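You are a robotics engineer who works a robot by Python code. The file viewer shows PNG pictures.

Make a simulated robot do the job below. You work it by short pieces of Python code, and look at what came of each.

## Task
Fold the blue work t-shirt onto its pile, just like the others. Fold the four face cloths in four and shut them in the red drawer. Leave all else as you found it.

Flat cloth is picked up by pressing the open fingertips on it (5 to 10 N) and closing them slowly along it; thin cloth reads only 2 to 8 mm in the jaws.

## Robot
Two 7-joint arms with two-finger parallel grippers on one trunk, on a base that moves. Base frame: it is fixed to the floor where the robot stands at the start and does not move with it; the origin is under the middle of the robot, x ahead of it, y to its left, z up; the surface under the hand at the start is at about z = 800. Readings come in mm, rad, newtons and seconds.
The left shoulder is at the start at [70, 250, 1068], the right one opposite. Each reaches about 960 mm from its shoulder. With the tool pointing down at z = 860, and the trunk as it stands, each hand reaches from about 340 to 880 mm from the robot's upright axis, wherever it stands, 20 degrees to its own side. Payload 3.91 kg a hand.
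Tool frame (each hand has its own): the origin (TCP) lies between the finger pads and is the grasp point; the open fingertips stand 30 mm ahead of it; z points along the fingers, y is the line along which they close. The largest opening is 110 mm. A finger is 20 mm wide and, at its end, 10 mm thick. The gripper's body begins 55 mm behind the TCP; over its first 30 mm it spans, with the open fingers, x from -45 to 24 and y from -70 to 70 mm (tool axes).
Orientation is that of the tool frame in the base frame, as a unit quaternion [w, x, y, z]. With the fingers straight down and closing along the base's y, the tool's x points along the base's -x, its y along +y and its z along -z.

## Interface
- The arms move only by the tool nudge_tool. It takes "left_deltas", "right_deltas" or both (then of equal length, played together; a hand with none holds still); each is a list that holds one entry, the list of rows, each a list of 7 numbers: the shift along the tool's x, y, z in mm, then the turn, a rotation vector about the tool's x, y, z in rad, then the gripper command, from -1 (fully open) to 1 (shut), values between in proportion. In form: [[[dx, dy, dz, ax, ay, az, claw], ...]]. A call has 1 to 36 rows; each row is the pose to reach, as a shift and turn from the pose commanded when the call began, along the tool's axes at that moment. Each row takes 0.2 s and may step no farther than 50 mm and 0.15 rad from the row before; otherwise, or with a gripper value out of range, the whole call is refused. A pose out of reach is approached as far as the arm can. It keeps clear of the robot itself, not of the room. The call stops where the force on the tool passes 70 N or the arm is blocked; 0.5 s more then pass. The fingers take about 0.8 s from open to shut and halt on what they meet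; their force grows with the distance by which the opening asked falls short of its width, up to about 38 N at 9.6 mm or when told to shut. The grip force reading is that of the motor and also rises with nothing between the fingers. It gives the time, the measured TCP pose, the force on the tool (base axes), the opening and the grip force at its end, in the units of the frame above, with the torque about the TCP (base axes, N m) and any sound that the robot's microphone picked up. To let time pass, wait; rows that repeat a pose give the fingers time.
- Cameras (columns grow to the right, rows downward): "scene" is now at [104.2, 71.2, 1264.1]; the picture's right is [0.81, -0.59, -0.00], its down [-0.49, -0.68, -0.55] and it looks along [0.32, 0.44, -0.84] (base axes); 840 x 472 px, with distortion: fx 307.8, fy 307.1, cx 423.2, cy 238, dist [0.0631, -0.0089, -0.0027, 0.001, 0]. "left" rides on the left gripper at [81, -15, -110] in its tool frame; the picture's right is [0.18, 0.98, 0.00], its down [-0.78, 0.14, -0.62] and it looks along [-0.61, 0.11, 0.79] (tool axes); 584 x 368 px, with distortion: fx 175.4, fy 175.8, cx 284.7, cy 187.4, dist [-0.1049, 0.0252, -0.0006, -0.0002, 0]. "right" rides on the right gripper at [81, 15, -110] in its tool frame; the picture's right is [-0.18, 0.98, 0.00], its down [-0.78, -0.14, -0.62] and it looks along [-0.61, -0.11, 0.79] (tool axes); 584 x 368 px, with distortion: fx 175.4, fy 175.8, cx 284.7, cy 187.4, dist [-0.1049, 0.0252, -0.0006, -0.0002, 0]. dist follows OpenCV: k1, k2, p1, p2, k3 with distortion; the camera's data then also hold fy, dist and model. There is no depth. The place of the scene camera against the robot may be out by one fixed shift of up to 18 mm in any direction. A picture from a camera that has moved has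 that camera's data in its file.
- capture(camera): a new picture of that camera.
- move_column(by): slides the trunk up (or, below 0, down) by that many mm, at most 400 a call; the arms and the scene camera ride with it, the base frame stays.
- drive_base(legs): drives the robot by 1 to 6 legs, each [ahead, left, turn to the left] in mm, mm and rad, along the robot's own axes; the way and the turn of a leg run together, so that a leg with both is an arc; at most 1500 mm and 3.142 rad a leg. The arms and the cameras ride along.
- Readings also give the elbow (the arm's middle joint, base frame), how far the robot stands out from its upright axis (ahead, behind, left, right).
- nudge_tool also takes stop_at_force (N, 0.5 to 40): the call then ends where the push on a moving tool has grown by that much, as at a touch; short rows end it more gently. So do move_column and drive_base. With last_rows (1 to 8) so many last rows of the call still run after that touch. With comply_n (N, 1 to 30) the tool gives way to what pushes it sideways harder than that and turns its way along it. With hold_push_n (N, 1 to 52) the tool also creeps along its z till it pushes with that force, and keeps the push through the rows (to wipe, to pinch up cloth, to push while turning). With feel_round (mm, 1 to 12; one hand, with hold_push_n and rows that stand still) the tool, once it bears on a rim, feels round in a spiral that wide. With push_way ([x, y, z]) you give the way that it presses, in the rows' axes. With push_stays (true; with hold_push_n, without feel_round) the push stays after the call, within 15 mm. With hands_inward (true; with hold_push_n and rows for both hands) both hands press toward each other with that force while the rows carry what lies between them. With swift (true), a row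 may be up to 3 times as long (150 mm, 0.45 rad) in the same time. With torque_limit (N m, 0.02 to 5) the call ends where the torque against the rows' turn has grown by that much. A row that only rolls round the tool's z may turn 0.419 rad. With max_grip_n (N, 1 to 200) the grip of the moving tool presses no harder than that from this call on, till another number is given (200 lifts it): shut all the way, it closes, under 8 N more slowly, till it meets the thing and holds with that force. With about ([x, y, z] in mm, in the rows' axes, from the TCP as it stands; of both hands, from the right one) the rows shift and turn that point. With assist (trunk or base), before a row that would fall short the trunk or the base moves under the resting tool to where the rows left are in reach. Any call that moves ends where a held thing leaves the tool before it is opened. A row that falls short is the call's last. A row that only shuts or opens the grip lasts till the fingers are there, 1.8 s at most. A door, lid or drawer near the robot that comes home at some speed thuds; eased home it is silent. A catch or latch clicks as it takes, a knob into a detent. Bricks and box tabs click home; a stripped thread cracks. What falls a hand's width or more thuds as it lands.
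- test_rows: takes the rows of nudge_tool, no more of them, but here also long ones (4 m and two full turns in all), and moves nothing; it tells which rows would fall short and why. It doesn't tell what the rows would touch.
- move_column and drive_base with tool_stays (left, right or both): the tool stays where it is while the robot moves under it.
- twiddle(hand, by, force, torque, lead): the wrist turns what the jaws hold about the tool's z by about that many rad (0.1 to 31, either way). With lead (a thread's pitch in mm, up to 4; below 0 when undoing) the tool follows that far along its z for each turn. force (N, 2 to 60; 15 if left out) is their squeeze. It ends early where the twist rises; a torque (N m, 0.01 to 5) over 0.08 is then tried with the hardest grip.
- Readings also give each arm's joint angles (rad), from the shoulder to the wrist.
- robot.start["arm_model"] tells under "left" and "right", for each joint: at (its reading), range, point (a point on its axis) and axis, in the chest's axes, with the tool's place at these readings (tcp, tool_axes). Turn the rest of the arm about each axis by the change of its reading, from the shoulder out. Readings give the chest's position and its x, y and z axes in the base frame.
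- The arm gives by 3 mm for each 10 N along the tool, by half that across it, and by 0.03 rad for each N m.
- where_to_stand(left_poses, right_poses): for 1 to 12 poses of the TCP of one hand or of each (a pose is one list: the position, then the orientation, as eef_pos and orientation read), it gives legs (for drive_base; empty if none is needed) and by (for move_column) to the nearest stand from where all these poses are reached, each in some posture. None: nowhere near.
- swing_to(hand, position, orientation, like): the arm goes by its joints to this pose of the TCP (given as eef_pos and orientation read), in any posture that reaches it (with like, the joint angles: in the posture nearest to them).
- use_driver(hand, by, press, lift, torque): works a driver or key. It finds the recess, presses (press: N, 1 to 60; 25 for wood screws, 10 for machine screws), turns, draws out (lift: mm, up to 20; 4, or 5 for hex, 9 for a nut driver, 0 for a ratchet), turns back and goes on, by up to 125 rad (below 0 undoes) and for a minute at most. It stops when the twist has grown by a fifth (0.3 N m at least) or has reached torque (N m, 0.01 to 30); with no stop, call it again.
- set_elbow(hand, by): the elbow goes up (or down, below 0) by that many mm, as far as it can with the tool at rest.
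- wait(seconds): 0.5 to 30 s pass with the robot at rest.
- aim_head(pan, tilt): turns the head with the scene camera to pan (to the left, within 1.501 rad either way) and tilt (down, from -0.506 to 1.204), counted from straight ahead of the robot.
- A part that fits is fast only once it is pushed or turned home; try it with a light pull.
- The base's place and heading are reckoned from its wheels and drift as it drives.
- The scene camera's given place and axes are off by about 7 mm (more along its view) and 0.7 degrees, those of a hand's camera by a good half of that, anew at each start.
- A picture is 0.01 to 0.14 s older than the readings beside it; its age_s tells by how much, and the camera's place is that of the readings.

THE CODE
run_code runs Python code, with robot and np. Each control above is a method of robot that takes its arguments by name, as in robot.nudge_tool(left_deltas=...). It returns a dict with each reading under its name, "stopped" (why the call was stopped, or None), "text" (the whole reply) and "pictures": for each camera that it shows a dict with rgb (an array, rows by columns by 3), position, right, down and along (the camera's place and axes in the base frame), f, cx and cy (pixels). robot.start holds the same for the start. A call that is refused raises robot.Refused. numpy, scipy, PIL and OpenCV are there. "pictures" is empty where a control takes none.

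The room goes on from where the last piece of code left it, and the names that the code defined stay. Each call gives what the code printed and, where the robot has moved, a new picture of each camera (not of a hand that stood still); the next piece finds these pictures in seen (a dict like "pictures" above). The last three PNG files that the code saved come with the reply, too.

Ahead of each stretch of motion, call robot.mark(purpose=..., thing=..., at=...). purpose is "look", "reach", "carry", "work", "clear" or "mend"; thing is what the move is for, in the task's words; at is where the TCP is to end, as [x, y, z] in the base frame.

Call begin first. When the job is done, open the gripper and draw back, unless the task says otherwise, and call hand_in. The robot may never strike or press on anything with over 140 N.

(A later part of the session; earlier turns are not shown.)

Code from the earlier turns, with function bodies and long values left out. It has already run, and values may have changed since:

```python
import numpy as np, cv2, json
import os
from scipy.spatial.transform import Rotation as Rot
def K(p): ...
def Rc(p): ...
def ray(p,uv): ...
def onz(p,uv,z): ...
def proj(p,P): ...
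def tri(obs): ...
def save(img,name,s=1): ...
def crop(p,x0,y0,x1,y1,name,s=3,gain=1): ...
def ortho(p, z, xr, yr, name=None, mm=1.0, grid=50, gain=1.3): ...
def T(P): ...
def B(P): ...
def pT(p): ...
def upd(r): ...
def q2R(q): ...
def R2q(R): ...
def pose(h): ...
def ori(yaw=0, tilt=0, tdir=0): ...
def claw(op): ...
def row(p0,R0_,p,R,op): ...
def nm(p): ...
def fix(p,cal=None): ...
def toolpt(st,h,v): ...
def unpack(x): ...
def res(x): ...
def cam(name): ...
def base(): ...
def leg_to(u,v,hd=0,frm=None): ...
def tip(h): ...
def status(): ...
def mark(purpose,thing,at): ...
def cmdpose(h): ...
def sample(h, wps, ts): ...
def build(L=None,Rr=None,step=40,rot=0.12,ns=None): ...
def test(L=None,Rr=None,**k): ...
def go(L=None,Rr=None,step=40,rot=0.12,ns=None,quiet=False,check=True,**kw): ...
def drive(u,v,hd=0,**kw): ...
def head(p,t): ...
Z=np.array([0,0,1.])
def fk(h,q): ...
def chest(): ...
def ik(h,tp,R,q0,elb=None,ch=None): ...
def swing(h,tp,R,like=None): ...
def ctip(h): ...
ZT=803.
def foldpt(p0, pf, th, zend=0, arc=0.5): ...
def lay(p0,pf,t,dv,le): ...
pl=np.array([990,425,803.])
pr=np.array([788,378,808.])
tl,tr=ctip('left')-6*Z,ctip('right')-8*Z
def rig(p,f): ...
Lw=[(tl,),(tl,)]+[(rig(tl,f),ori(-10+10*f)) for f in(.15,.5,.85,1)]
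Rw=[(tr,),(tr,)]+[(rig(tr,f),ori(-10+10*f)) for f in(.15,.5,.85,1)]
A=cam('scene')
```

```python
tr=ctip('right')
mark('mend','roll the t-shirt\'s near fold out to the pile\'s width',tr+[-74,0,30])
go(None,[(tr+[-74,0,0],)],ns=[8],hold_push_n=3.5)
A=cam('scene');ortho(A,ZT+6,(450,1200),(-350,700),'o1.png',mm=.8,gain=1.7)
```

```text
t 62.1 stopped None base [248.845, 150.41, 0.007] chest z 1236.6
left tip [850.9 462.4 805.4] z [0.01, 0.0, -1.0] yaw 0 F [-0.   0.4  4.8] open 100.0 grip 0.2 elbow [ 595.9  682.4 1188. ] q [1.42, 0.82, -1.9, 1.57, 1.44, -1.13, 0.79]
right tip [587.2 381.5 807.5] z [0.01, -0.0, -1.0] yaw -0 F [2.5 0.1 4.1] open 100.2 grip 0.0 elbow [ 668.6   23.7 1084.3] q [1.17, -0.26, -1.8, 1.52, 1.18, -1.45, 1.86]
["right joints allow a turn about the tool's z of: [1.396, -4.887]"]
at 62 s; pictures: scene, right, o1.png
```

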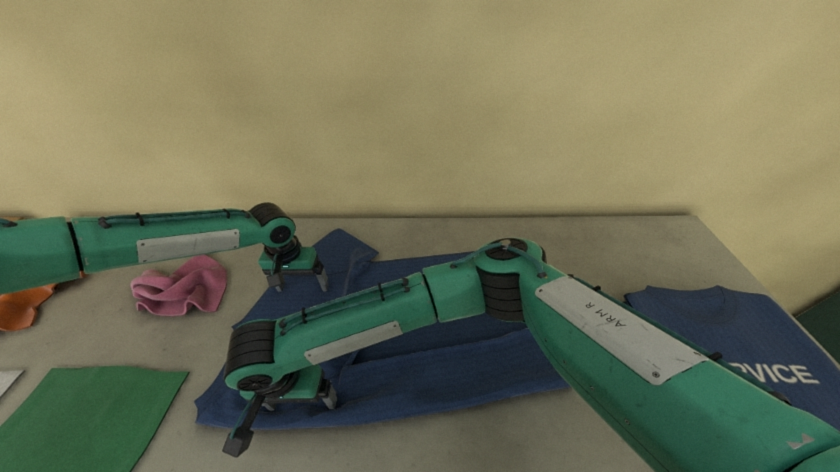

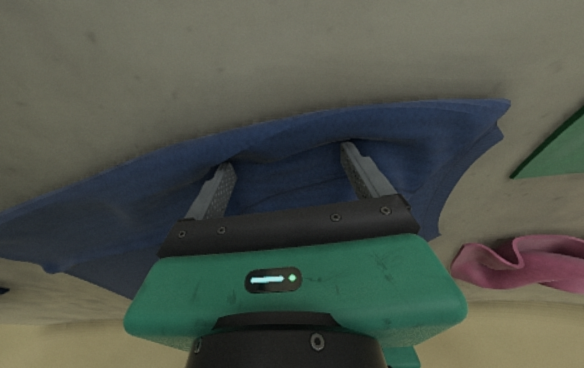

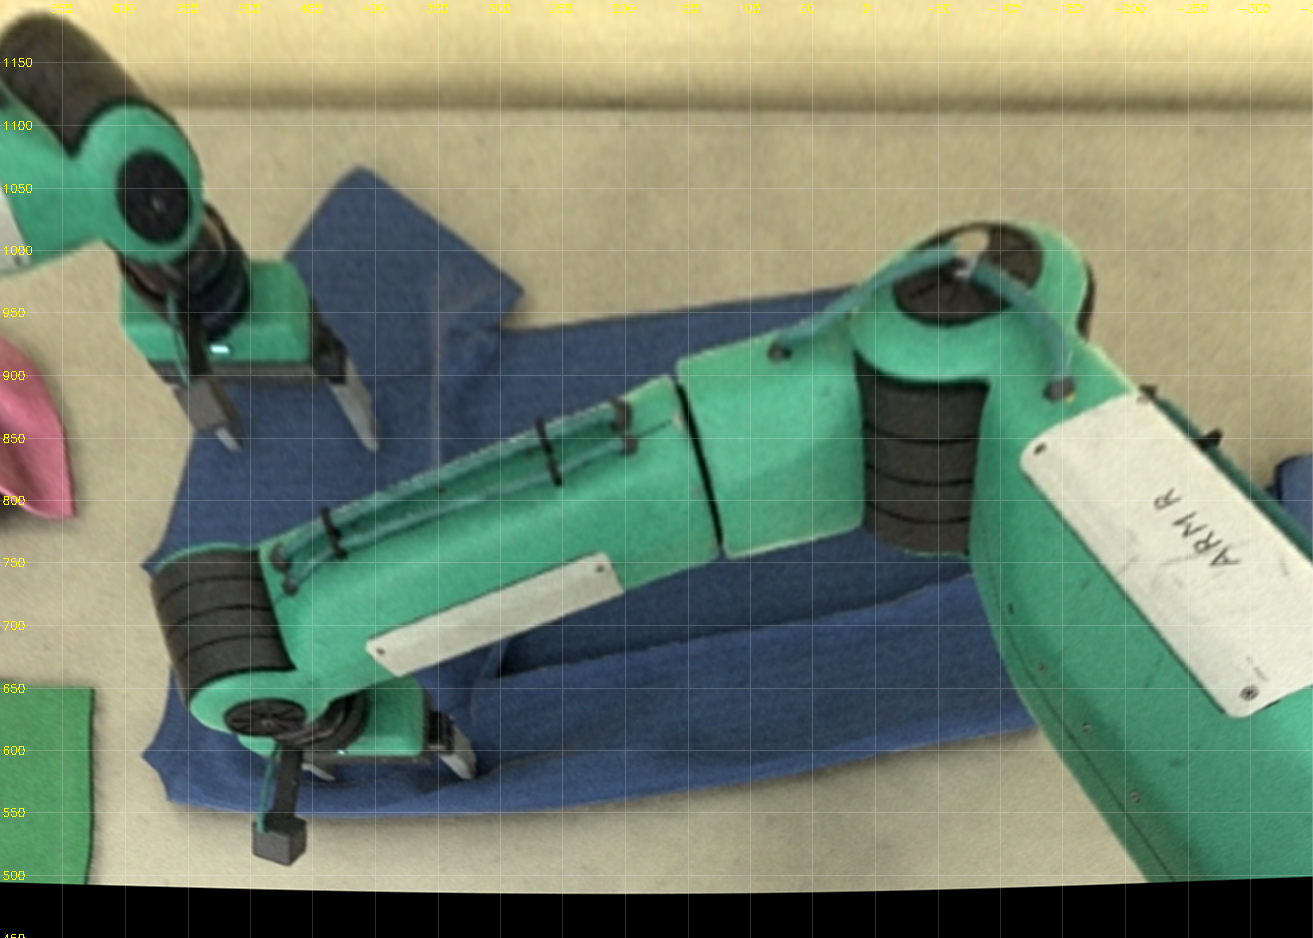

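```python
tl,tr=ctip('left'),ctip('right')
mark('mend','roll the t-shirt\'s near fold out at the hem end',(680,-40,900))
go([(tl,),(tl+25*Z,),((880,440,900),)],[(tr+30*Z,),((610,300,880),),((670,-40,880),)],ns=[2,3,9])
A=cam('scene');ortho(A,ZT+4,(450,1200),(-350,700),'o1.png',mm=.8,gain=1.7)
```

```text
t 65.8 stopped None base [248.884, 150.502, 0.007] chest z 1242.3
left tip [880.2 440.6 898.3] z [0.0, 0.0, -1.0] yaw 0 F [0.4 0.1 0. ] open 100.0 grip 0.0 elbow [ 607.6  674.1 1226. ] q [1.53, 0.79, -1.83, 1.57, 1.53, -1.28, 0.78]
right tip [672.3 -40.2 878.9] z [0.0, -0.0, -1.0] yaw -0 F [-0.  -0.1  0.2] open 100.2 grip 0.0 elbow [ 583.9 -394.1 1177.9] q [1.34, 0.88, -1.75, 2.22, 1.23, -1.38, 1.4]
["left joints allow a turn about the tool's z of: [3.665, -2.094]", "right joints allow a turn about the tool's z of: [1.571, -4.538]"]
at 66 s; pictures: scene, right, left, o1.png
```

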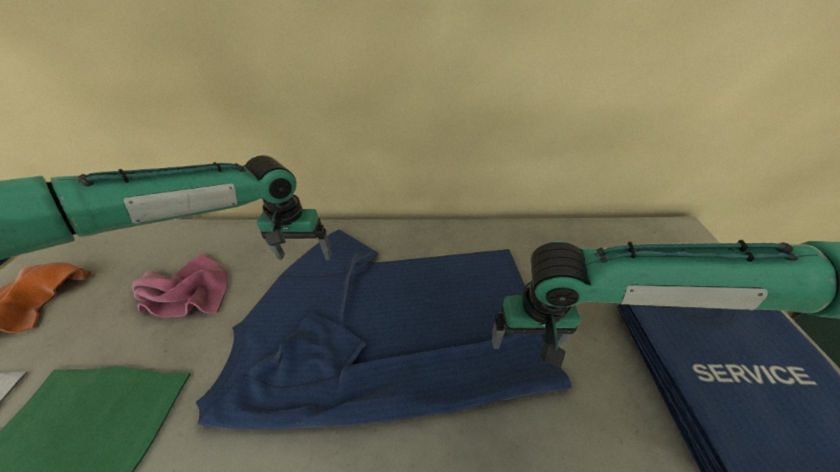

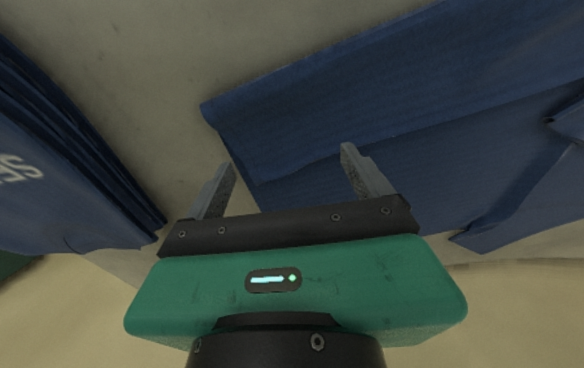

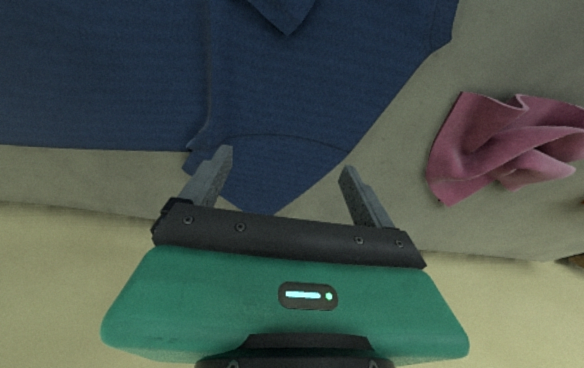

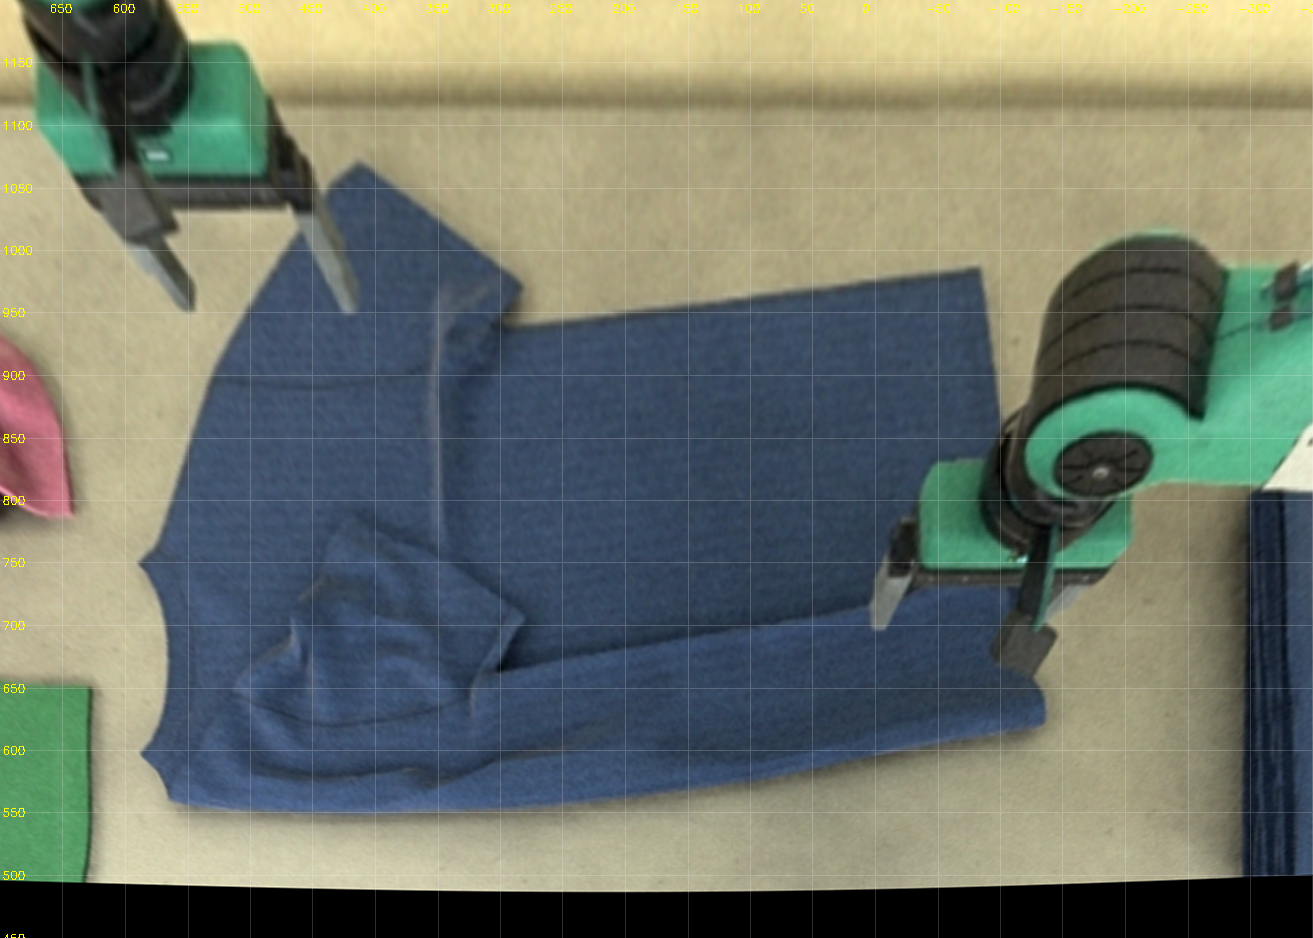

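```python
pl=np.array([880,-10,804.]);pr=np.array([684,-35,807.])
go([((885,40,870),ori(7)),(pl+9*Z,)],[(pr+[0,0,45],ori(7)),(pr+11*Z,)],ns=[11,3],quiet=True)
tl,tr=ctip('left')-3*Z,ctip('right')-3*Z
def rig(p,f):
    c=np.array([671,330,0]);return Rot.from_euler('z',np.radians(-6.8*f)).apply(p-c)+c+[0,-9*f,0]
Lw=[(tl,),(tl,)]+[(rig(tl,f),ori(7-7*f)) for f in(.5,1)]+[(None,)]
Rw=[(tr,),(tr,)]+[(rig(tr,f),ori(7-7*f)) for f in(.5,1)]+[(rig(tr,1)+[-58,0,0],)]
mark('mend','roll the t-shirt\'s near fold out at the hem end',Rw[-1][0]+25*Z)
go(Lw,Rw,ns=[1,4,3,3,7],hold_push_n=4)
A=cam('scene');ortho(A,ZT+4,(450,1200),(-350,700),'o1.png',mm=.8,gain=1.7)
```

```text
t 74.2 stopped None base [248.884, 150.502, 0.007] chest z 1242.0
left tip [837.3 -42.4 804.8] z [0.0, 0.0, -1.0] yaw -0 F [-0.5  0.2  3.6] open 100.0 grip 0.0 elbow [ 681.7  279.8 1134. ] q [1.3, -0.26, -1.8, 0.88, 1.45, -1.28, 1.18]
right tip [583.4 -42.8 807.5] z [0.0, -0.0, -1.0] yaw 0 F [3.1 0.3 5.1] open 100.2 grip 0.0 elbow [ 557.  -399.1 1122. ] q [1.12, 0.9, -1.83, 2.33, 0.92, -1.35, 1.56]
["left joints allow a turn about the tool's z of: [4.014, -1.745]", "right joints allow a turn about the tool's z of: [1.571, -4.887]"]
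at 74 s; pictures: scene, right, left, o1.png
```

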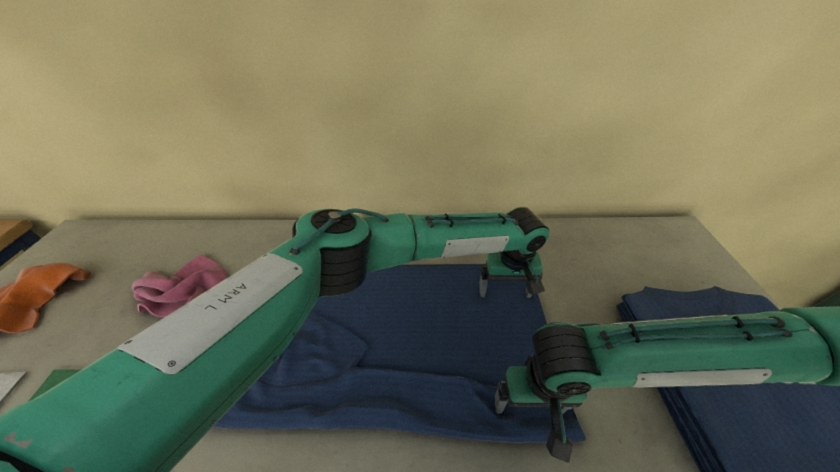

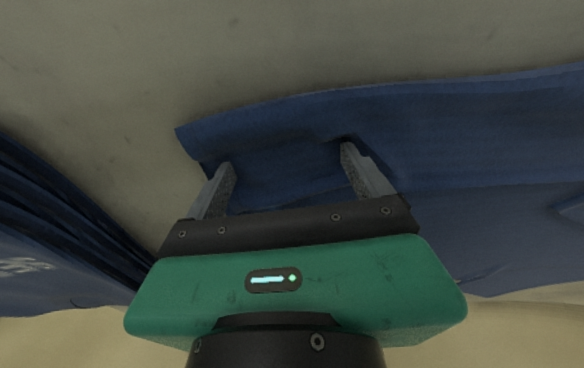

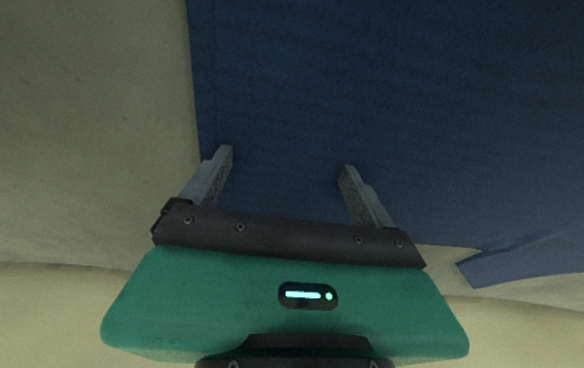

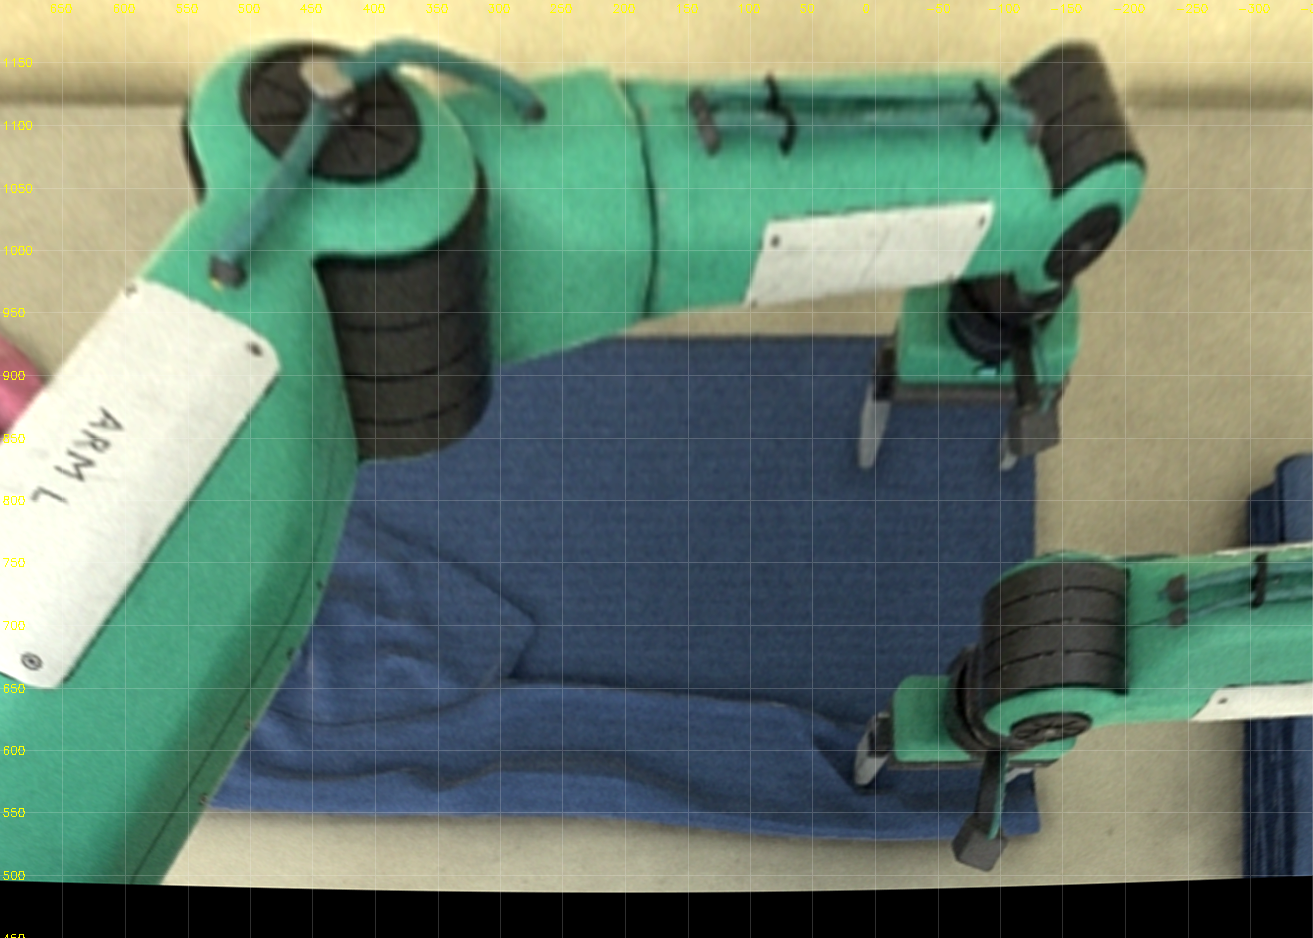

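```python
tl,tr=ctip('left'),ctip('right')
mark('reach','the t-shirt\'s far sleeve and hem corner',(1025,405,890))
go([(tl,),(tl+30*Z,),((900,130,885),None,80),((1010,400,870),None,38)],[(tr+25*Z,),(tr+[20,-10,55],),((700,-90,885),None,80),((905,-98,870),None,38)],ns=[2,2,5,8])
A=cam('scene');ortho(A,ZT+2,(450,1200),(-350,700),'o1.png',mm=.8,gain=1.7)
a=cam('left');b=cam('right')
i1=ortho(a,ZT+1,(880,1130),(270,520),mm=.5,gain=1.5);i2=ortho(b,ZT+1,(780,1030),(-240,10),mm=.5,gain=1.5)
save(np.hstack([i1,i2]),'o2.png')
```

```text
t 79.1 stopped None base [248.884, 150.502, 0.007] chest z 1242.5
left tip [1011.   401.2  867.9] z [-0.0, 0.0, -1.0] yaw -0 F [-0.2  0.4  0.1] open 37.8 grip 0.1 elbow [ 680.8  553.8 1181.9] q [1.41, 0.44, -1.7, 0.93, 1.57, -1.32, 0.49]
right tip [903.9 -97.4 868.4] z [0.0, -0.0, -1.0] yaw 0 F [-0.  -0.1  0.3] open 38.1 grip 0.0 elbow [ 630.8 -341.3 1173. ] q [1.35, 0.7, -1.63, 1.47, 1.42, -1.35, 0.79]
["left joints allow a turn about the tool's z of: [3.491, -2.443]", "right joints allow a turn about the tool's z of: [2.269, -3.665]"]
at 79 s; pictures: scene, right, left, o1.png, o2.png
```

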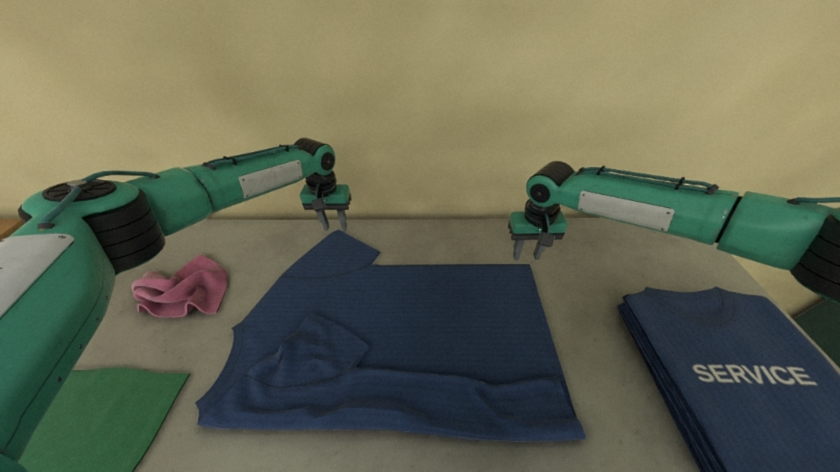

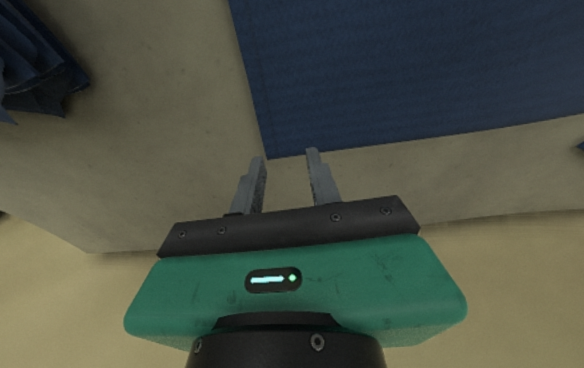

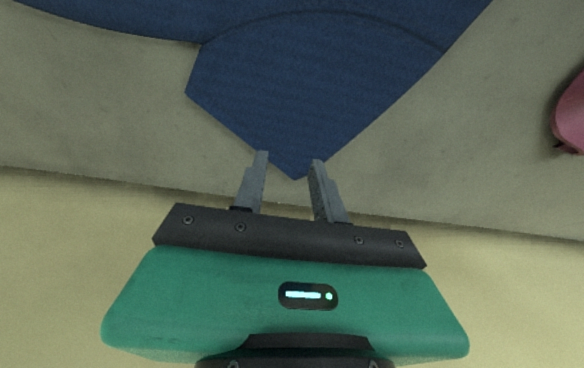

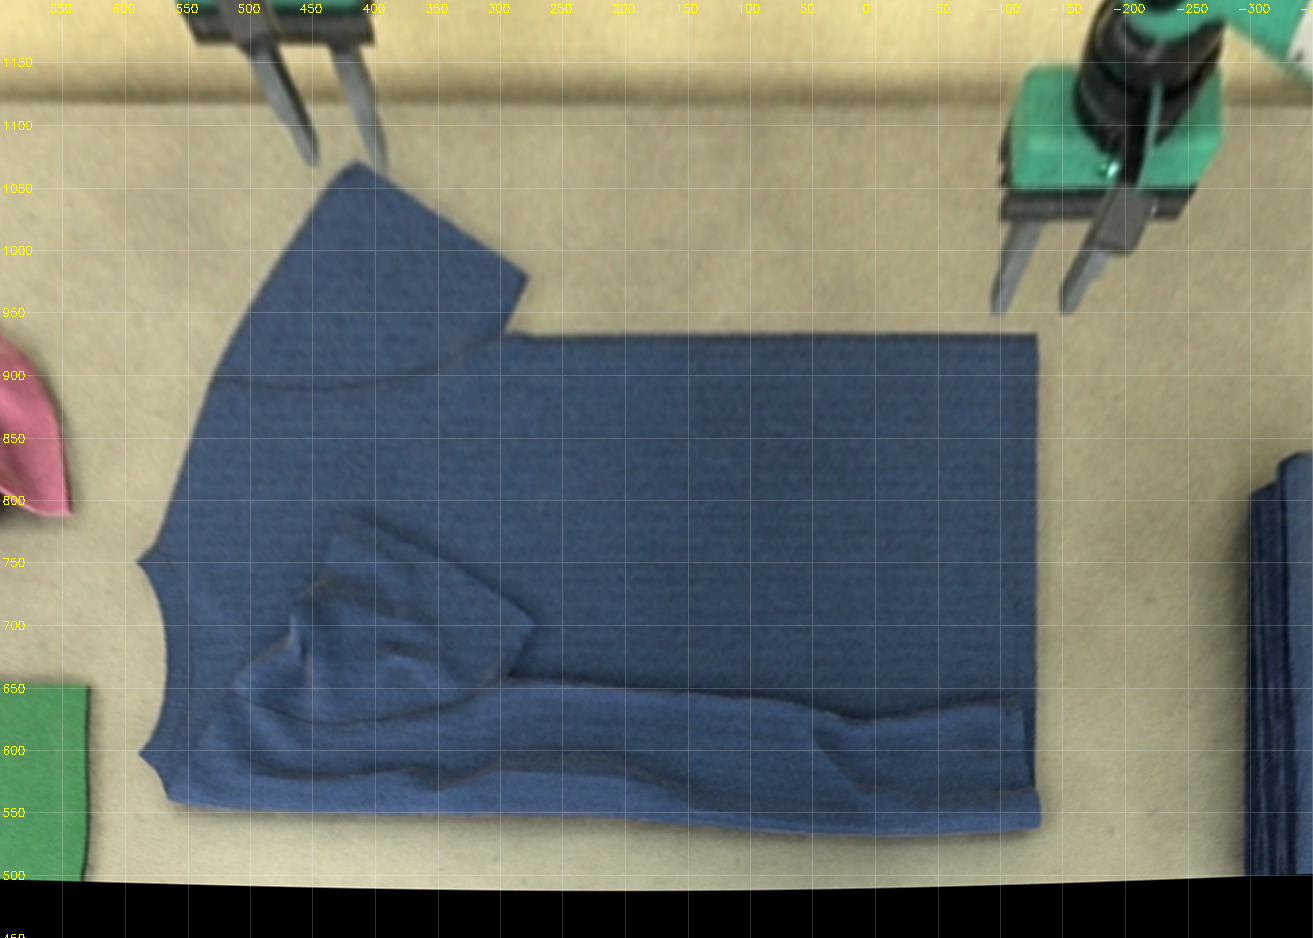

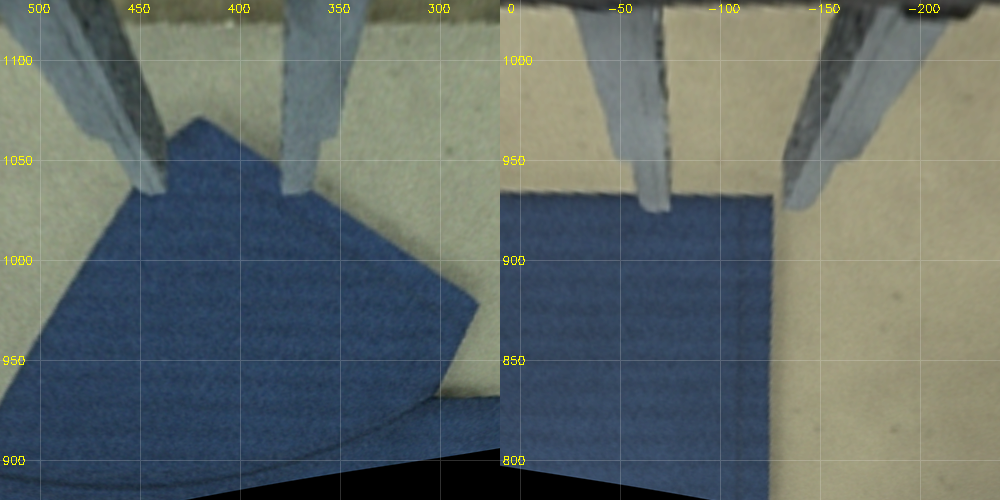

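```python
def pinch(L=None,Rr=None,shL=(0,0,0),shR=(0,0,0),F=7,n=6,npress=5):
    # from just above the cloth: press, then close slowly; sh = shift of the hand while closing
    w={}
    for h,on,sh in(('left',L,shL),('right',Rr,shR)):
        if on:
            t=ctip(h)+3*pose(h)[1][:,2];w[h]=[(t,),(t,),(t+np.array(sh),None,0),(None,None,0)]
    return go(w.get('left'),w.get('right'),ns=[1,npress,n,2],hold_push_n=F)
gL=np.array([1035,413,804.]);gR=np.array([920,-97,805.])
mark('reach','the t-shirt\'s far sleeve and hem corner',gL+30*Z)
go([(gL+8*Z,ori(0),34)],[(gR+8*Z,ori(0),34)],ns=[4],quiet=True)
mark('work','pinch the t-shirt\'s far sleeve and hem corner',gL+30*Z)
pinch(True,True,(0,-2,0),(0,12,0))
a=cam('left');b=cam('right')
save(np.hstack([a['rgb'][100:240,200:380],b['rgb'][100:240,200:380]]).astype(float).clip(0,170)*1.5,'o1.png',4)
```

```text
t 84.7 stopped None base [248.884, 150.502, 0.007] chest z 1242.5
left tip [1035.9  410.3  806.2] z [0.01, 0.0, -1.0] yaw 0 F [-0.5  0.7  7.4] open 3.1 grip 37.6 elbow [ 689.5  501.9 1140. ] q [1.31, 0.3, -1.67, 0.61, 1.56, -1.25, 0.32]
right tip [920.3 -85.2 808. ] z [0.0, 0.0, -1.0] yaw 0 F [-0.6 -0.2  6.5] open 3.6 grip 37.7 elbow [ 644.6 -311.3 1143. ] q [1.28, 0.61, -1.65, 1.32, 1.39, -1.27, 0.74]
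["left joints allow a turn about the tool's z of: [3.316, -2.618]", "right joints allow a turn about the tool's z of: [2.269, -3.665]"]
at 85 s; pictures: scene, right, left, o1.png
```

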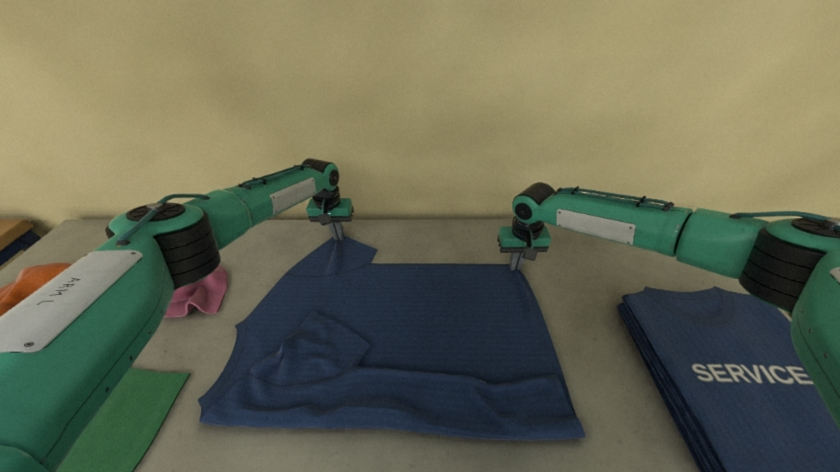

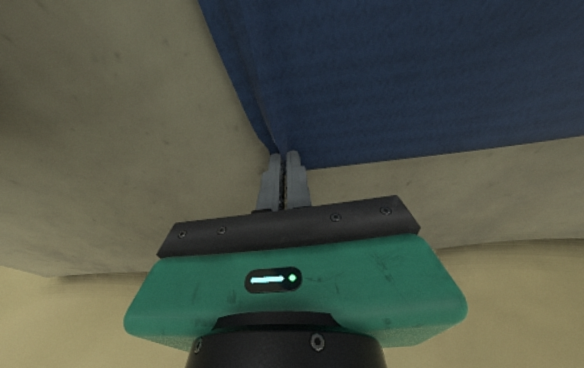

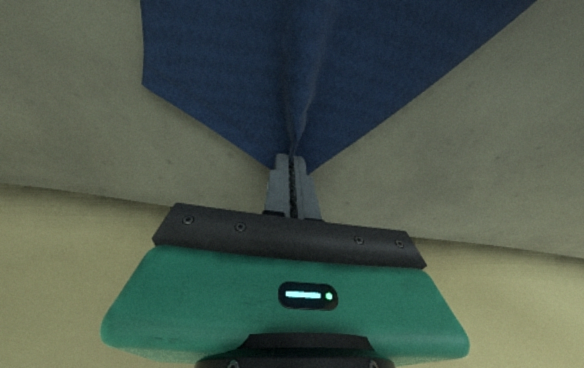

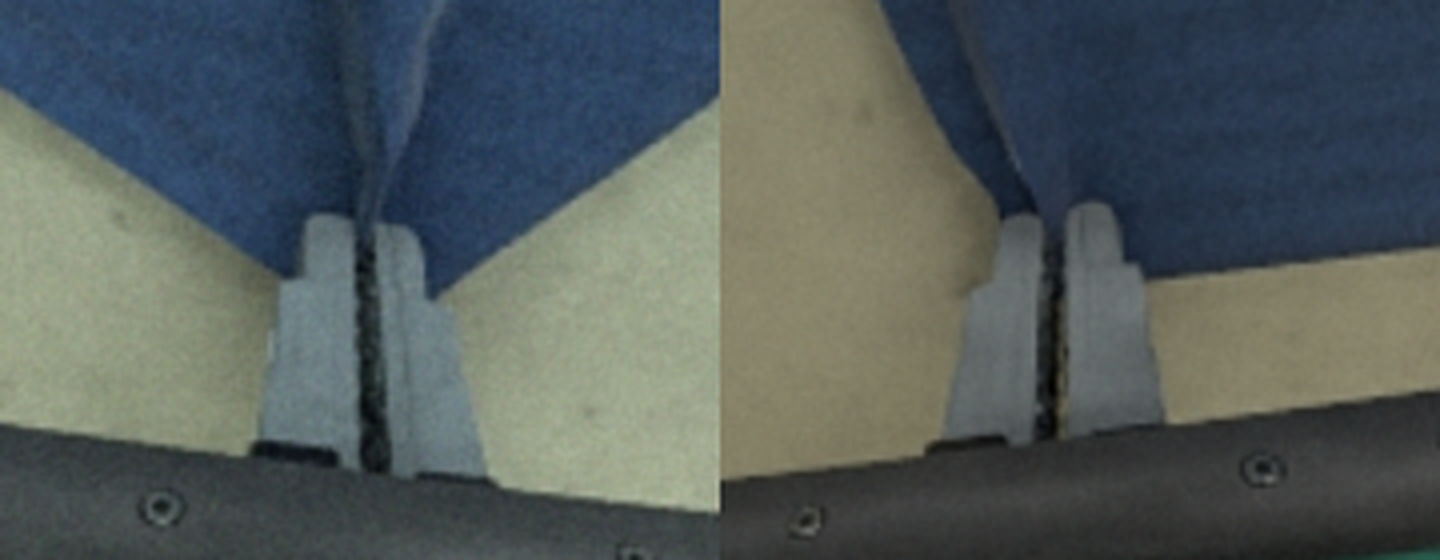

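```python
le=[4,12,20,30,38,41]
Lw=[(p,ori(0,l,0)) for p,l in zip([(990,412,868),(902,414,938),(812,416,974),(738,416,920),(672,416,860),(640,416,830)],le)]
Rw=[(p,ori(0,l,0)) for p,l in zip([(899,-87,840),(860,-90,875),(812,-92,895),(781,-94,872),(753,-95,845),(739,-96,825)],le)]
if test(Lw,Rw,ns=[3,4,4,4,3,3]):
    mark('work','fold the t-shirt\'s far side in',(620,416,852))
    go(Lw,Rw,ns=[3,4,4,4,3,3])
    A=cam('scene');ortho(A,ZT+8,(450,1000),(-350,700),'o1.png',mm=.8,gain=1.7)
```

```text
21 rows: every row is in reach
t 90.0 stopped None base [248.845, 150.41, 0.007] chest z 1242.0
left tip [638.6 415.8 829.3] z [0.66, 0.01, -0.75] yaw 0 F [ 0.5 -0.   0.4] open 3.1 grip 37.9 elbow [ 462.5  757.  1135.1] q [0.99, 1.14, -1.99, 2.44, -0.11, -1.29, 1.77]
right tip [738.5 -95.1 824.4] z [0.65, -0.0, -0.76] yaw -0 F [-0.8  0.3 -0.2] open 3.4 grip 38.2 elbow [ 509.9 -431.1 1122. ] q [1.02, 1.03, -1.79, 2.25, 0.13, -1.21, 1.65]
["left joints allow a turn about the tool's z of: [5.061, -1.396]", "right joints allow a turn about the tool's z of: [3.142, -5.061]"]
at 90 s; pictures: scene, right, left, o1.png
```

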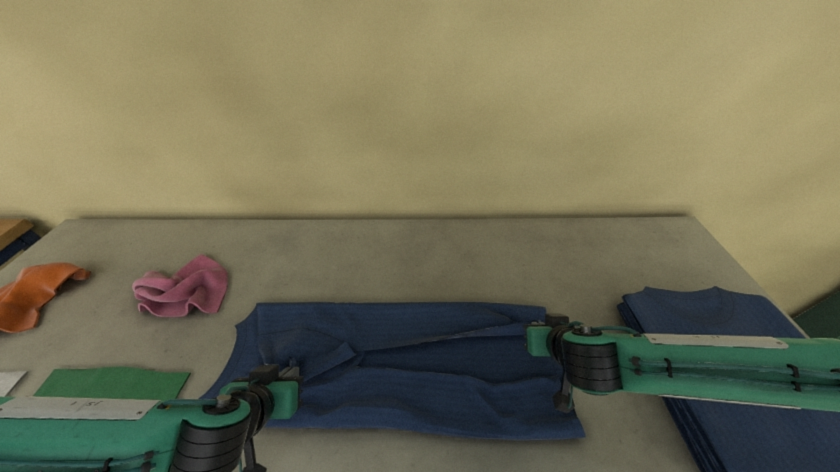

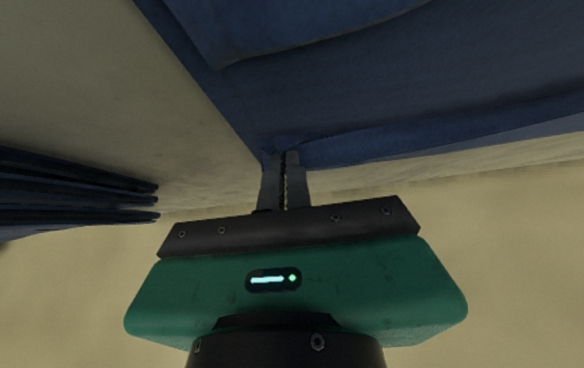

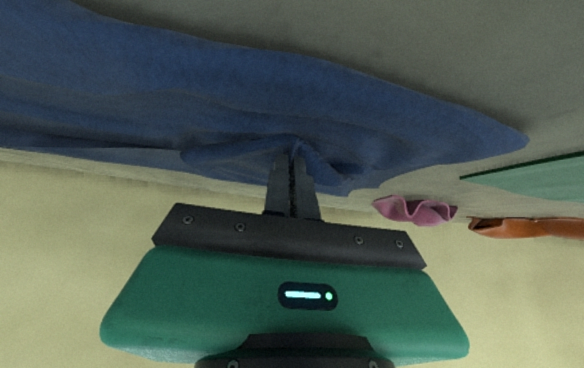

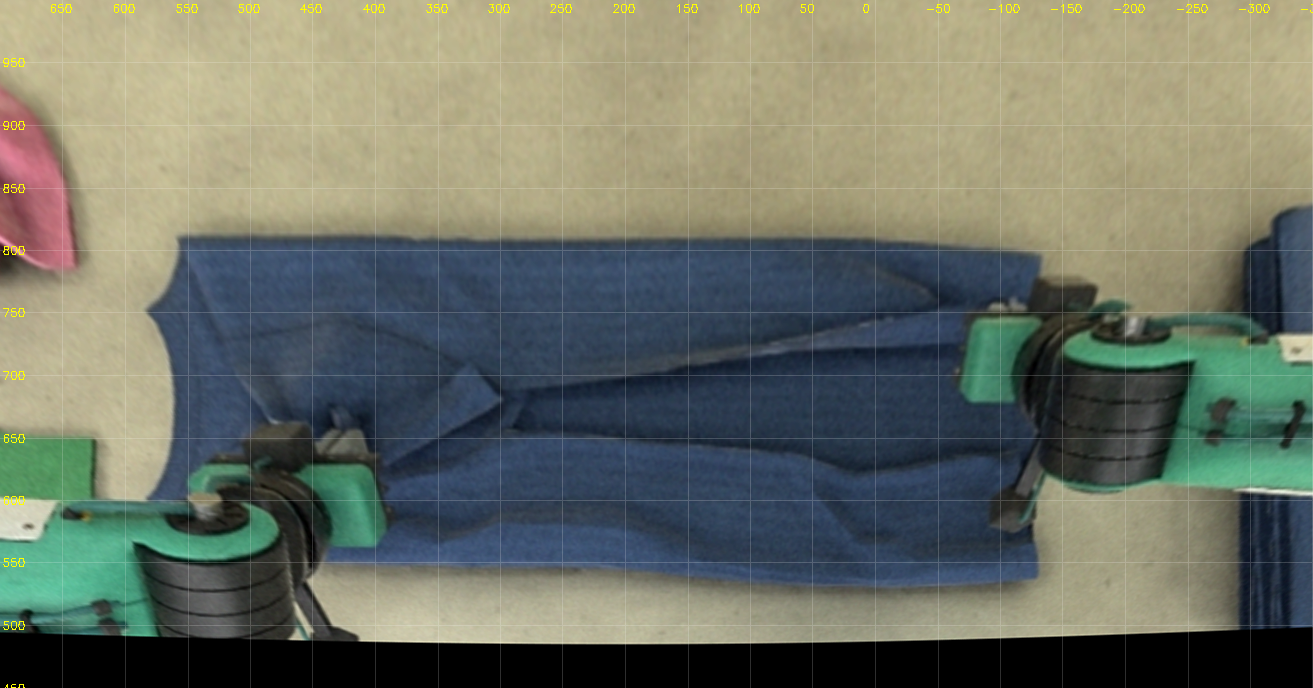

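```python
mark('clear','the t-shirt\'s far side',(700,480,950))
Lw=[((630,417,828),ori(0,39,0),8),((618,418,829),ori(0,35,0),44),((600,425,870),ori(0,22,0),44),((690,500,930),ori(-30,0,0),44)]
Rw=[((735,-97,824),None,8),((728,-108,824),None,44),((700,-108,862),ori(0,30,0),44),((620,-40,930),ori(30,0,0),44)]
go(Lw,Rw,ns=[1,3,3,6])
A=cam('scene');ortho(A,ZT+6,(450,1000),(-350,700),'o1.png',mm=.8,gain=1.7)
ortho(A,865,(400,900),(-650,-200),'o2.png',mm=.6,gain=1.7)
```

```text
Traceback (most recent call last):
  File "code37", line 5, in <module>
    go(Lw,Rw,ns=[1,3,3,6])
    ~~^^^^^^^^^^^^^^^^^^^^
  File "code13", line 71, in go
    if 'fall short' in t: raise Exception(t)
                          ^^^^^^^^^^^^^^^^^^
Exception: left hand would fall short: row 6, 7, 8, 9 (row 6: joint 4 at its end (1 is at the shoulder); short by 12.0 mm and 0.035 rad; another posture of the arm reaches the last pose; with assist the robot looks for a place from which the rows are in reach)
at 91 s; pictures: scene
```

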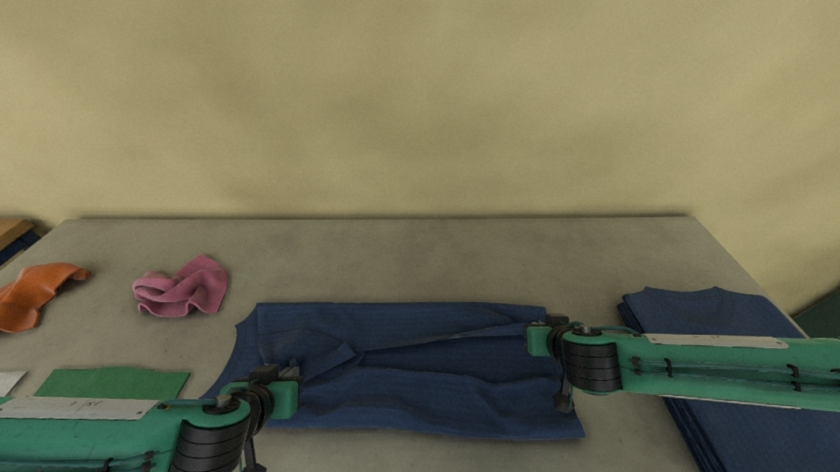

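```python
Lw=[((630,417,828),ori(0,38,0),8),((618,418,829),ori(0,31,0),44),((610,425,865),ori(0,12,0),44),((700,510,930),ori(-30,0,0),44)]
Rw=[((735,-97,824),None,8),((728,-108,824),None,44),((700,-108,862),ori(0,28,0),44),((640,-60,930),ori(30,0,0),44)]
go(Lw,Rw,ns=[1,3,3,6])
A=cam('scene');ortho(A,ZT+6,(450,1000),(-350,700),'o1.png',mm=.8,gain=1.7)
ortho(A,865,(400,900),(-650,-200),'o2.png',mm=.6,gain=1.7)
```

```text
t 99.0 stopped None base [248.845, 150.41, 0.007] chest z 1243.0
left tip [700.6 510.6 929.5] z [0.0, -0.0, -1.0] yaw -30 F [-0.1  0.3  0. ] open 44.2 grip 0.1 elbow [ 452.9  776.1 1237.2] q [1.56, 1.26, -1.83, 2.13, 1.42, -1.34, 0.36]
right tip [640.7 -59.8 929.6] z [0.0, -0.01, -1.0] yaw 30 F [0.1 0.1 0.1] open 44.5 grip 0.0 elbow [ 560.9 -418.1 1207.1] q [1.44, 0.97, -1.74, 2.36, 1.31, -1.44, 0.89]
["left joints allow a turn about the tool's z of: [3.316, -2.618]", "right joints allow a turn about the tool's z of: [2.094, -3.84]"]
at 99 s; pictures: scene, right, left, o1.png, o2.png
```

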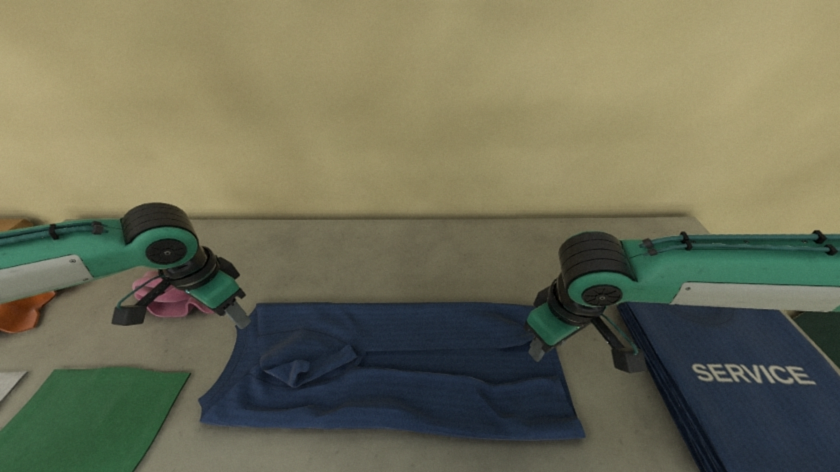

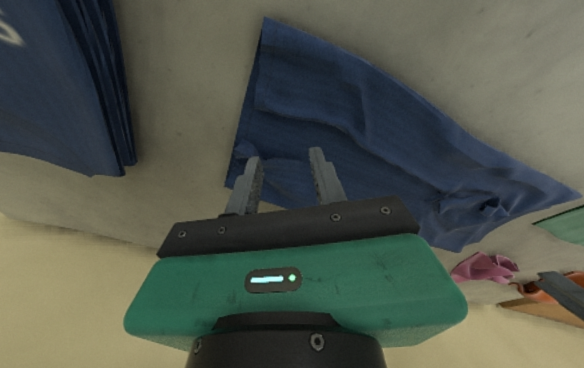

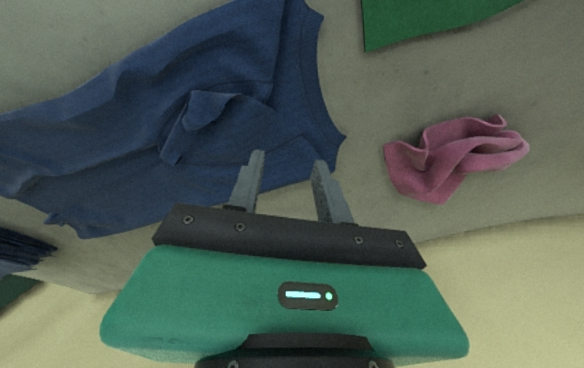

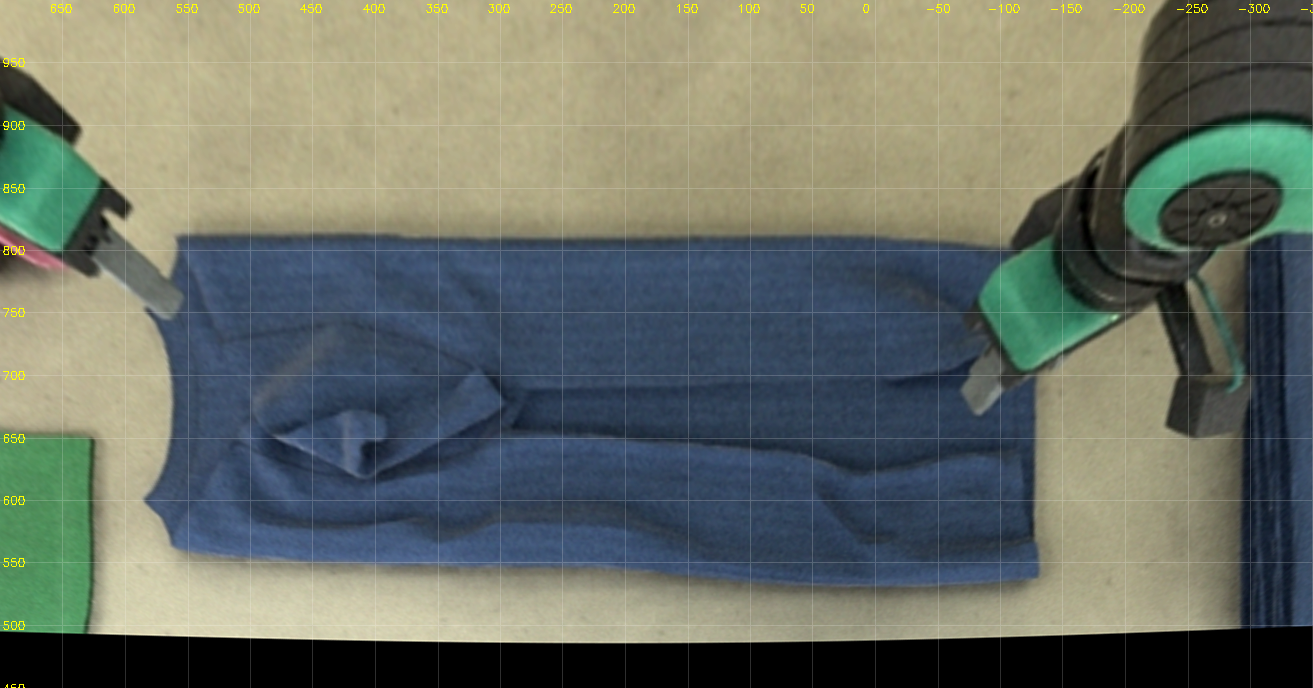

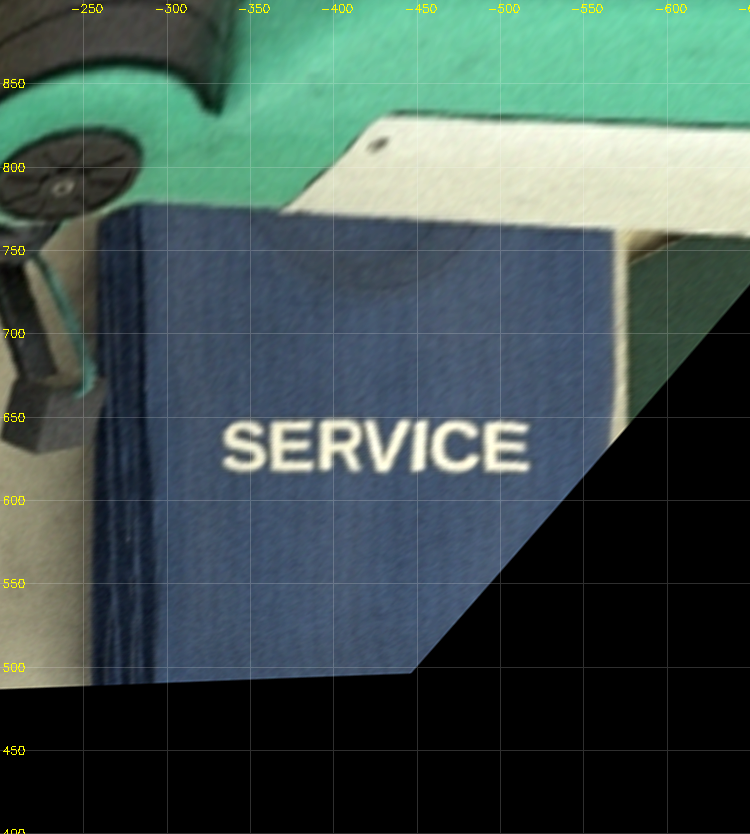

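```python
gL=np.array([778,531,807.]);gR=np.array([588,533,807.])
Lw=[((790,535,880),ori(-75),40),(gL+30*Z,ori(-90),40),(gL+14*Z,)];Rw=[((590,400,920),ori(75),40),(gR+40*Z,ori(90),40),(gR+14*Z,)]
test(Lw,Rw,ns=[12,5,2])
for s in(5,10,15,20):
    print(s);test(Lw+[(gL+[-s,0,0],None,0)],Rw+[(gR+[s,0,0],None,0)],ns=[12,5,2,1])
```

```text
19 rows: right hand would fall short: row 14, 15, 16, 17, 18, 19 (row 14: joint 2 at its end (1 is at the shoulder); short by 29.0 mm and 0.035 rad; no clear posture reaches the last pose from here; it does with the base 0.0 mm ahead and 100.0 to the left and the trunk moved by -150.0; with assist the robot looks for a place from which the rows are in reach)
5
20 rows: right hand would fall short: row 14, 15, 16, 17, 18, 19, 20 (row 14: joint 2 at its end (1 is at the shoulder); short by 29.0 mm and 0.035 rad; no clear posture reaches the last pose from here; it does with the base 0.0 mm ahead and 100.0 to the left and the trunk moved by -150.0; with assist the robot looks for a place from which the rows are in reach)
10
20 rows: right hand would fall short: row 14, 15, 16, 17, 18, 19, 20 (row 14: joint 2 at its end (1 is at the shoulder); short by 29.0 mm and 0.035 rad; no clear posture reaches the last pose from here; it does with the base 0.0 mm ahead and 100.0 to the left and the trunk moved by -150.0; with assist the robot looks for a place from which the rows are in reach)
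15
20 rows: right hand would fall short: row 14, 15, 16, 17, 18, 19, 20 (row 14: joint 2 at its end (1 is at the shoulder); short by 29.0 mm and 0.035 rad; no clear posture reaches the last pose from here; it does with the base 0.0 mm ahead and 100.0 to the left and the trunk moved by -150.0; with assist the robot looks for a place from which the rows are in reach)
20
20 rows: right hand would fall short: row 14, 15, 16, 17, 18, 19, 20 (row 14: joint 2 at its end (1 is at the shoulder); short by 29.0 mm and 0.035 rad; no clear posture reaches the last pose from here; it does with the base 0.0 mm ahead and 100.0 to the left and the trunk moved by -150.0; with assist the robot looks for a place from which the rows are in reach)
at 99 s; pictures: scene
```

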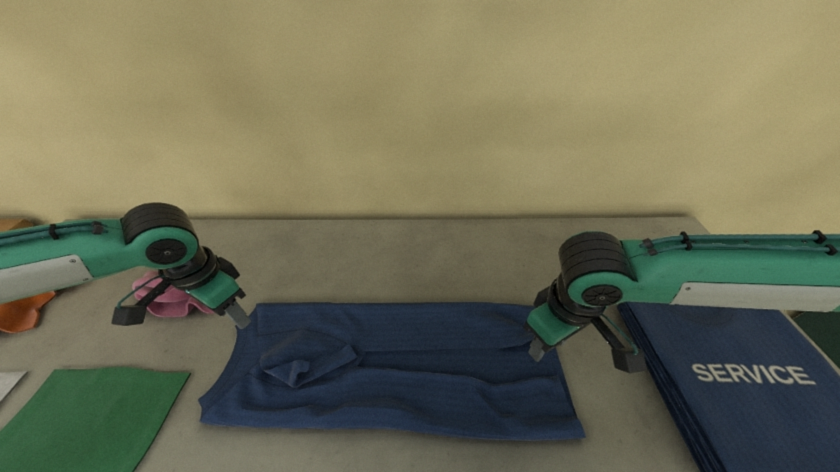

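```python
fs=sorted(os.listdir('pics'));print(fs[:12],len(fs))
print([f for f in fs if 'left' in f][:30])
```

```text
['000_left.json', '000_left.png', '000_right.json', '000_right.png', '000_scene.json', '000_scene.png', '001_left.json', '001_left.png', '001_right.json', '001_right.png', '001_scene.json', '001_scene.png'] 252
['000_left.json', '000_left.png', '001_left.json', '001_left.png', '004_left.json', '004_left.png', '009_left.json', '009_left.png', '012_left.json', '012_left.png', '015_left.json', '015_left.png', '019_left.json', '019_left.png', '026_left.json', '026_left.png', '030_left.json', '030_left.png', '032_left.json', '032_left.png', '035_left.json', '035_left.png', '037_left.json', '037_left.png', '042_left.json', '042_left.png', '044_left.json', '044_left.png', '047_left.json', '047_left.png']
at 99 s; pictures: none, as the robot has not moved
```

```python
print(open('pics/026_left.json').read())
for n in('019','026','030','032','035','037'):
    j=json.load(open(f'pics/{n}_left.json'));print(n,T(j['position']))
```

```text
{"position": [317.7, 475.0, 1143.9], "right": [-0.1804, 0.9836, 0.0029], "down": [0.7745, 0.1403, 0.6168], "along": [0.6063, 0.1134, -0.7871], "f": 175.4, "cx": 284.7, "cy": 187.4, "fy": 175.8, "dist": [-0.1049, 0.0252, -0.0006, -0.0002, 0], "model": "radial", "age_s": 0.022}
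019 [ 477.   314.7 1143.9]
026 [ 477.   314.7 1143.9]
030 [ 401.   624.1 1144.1]
032 [ 401.   624.1 1144.1]
035 [ 402.5  624.6 1313.6]
037 [ 402.5  624.6 1313.6]
at 99 s; pictures: none, as the robot has not moved
```

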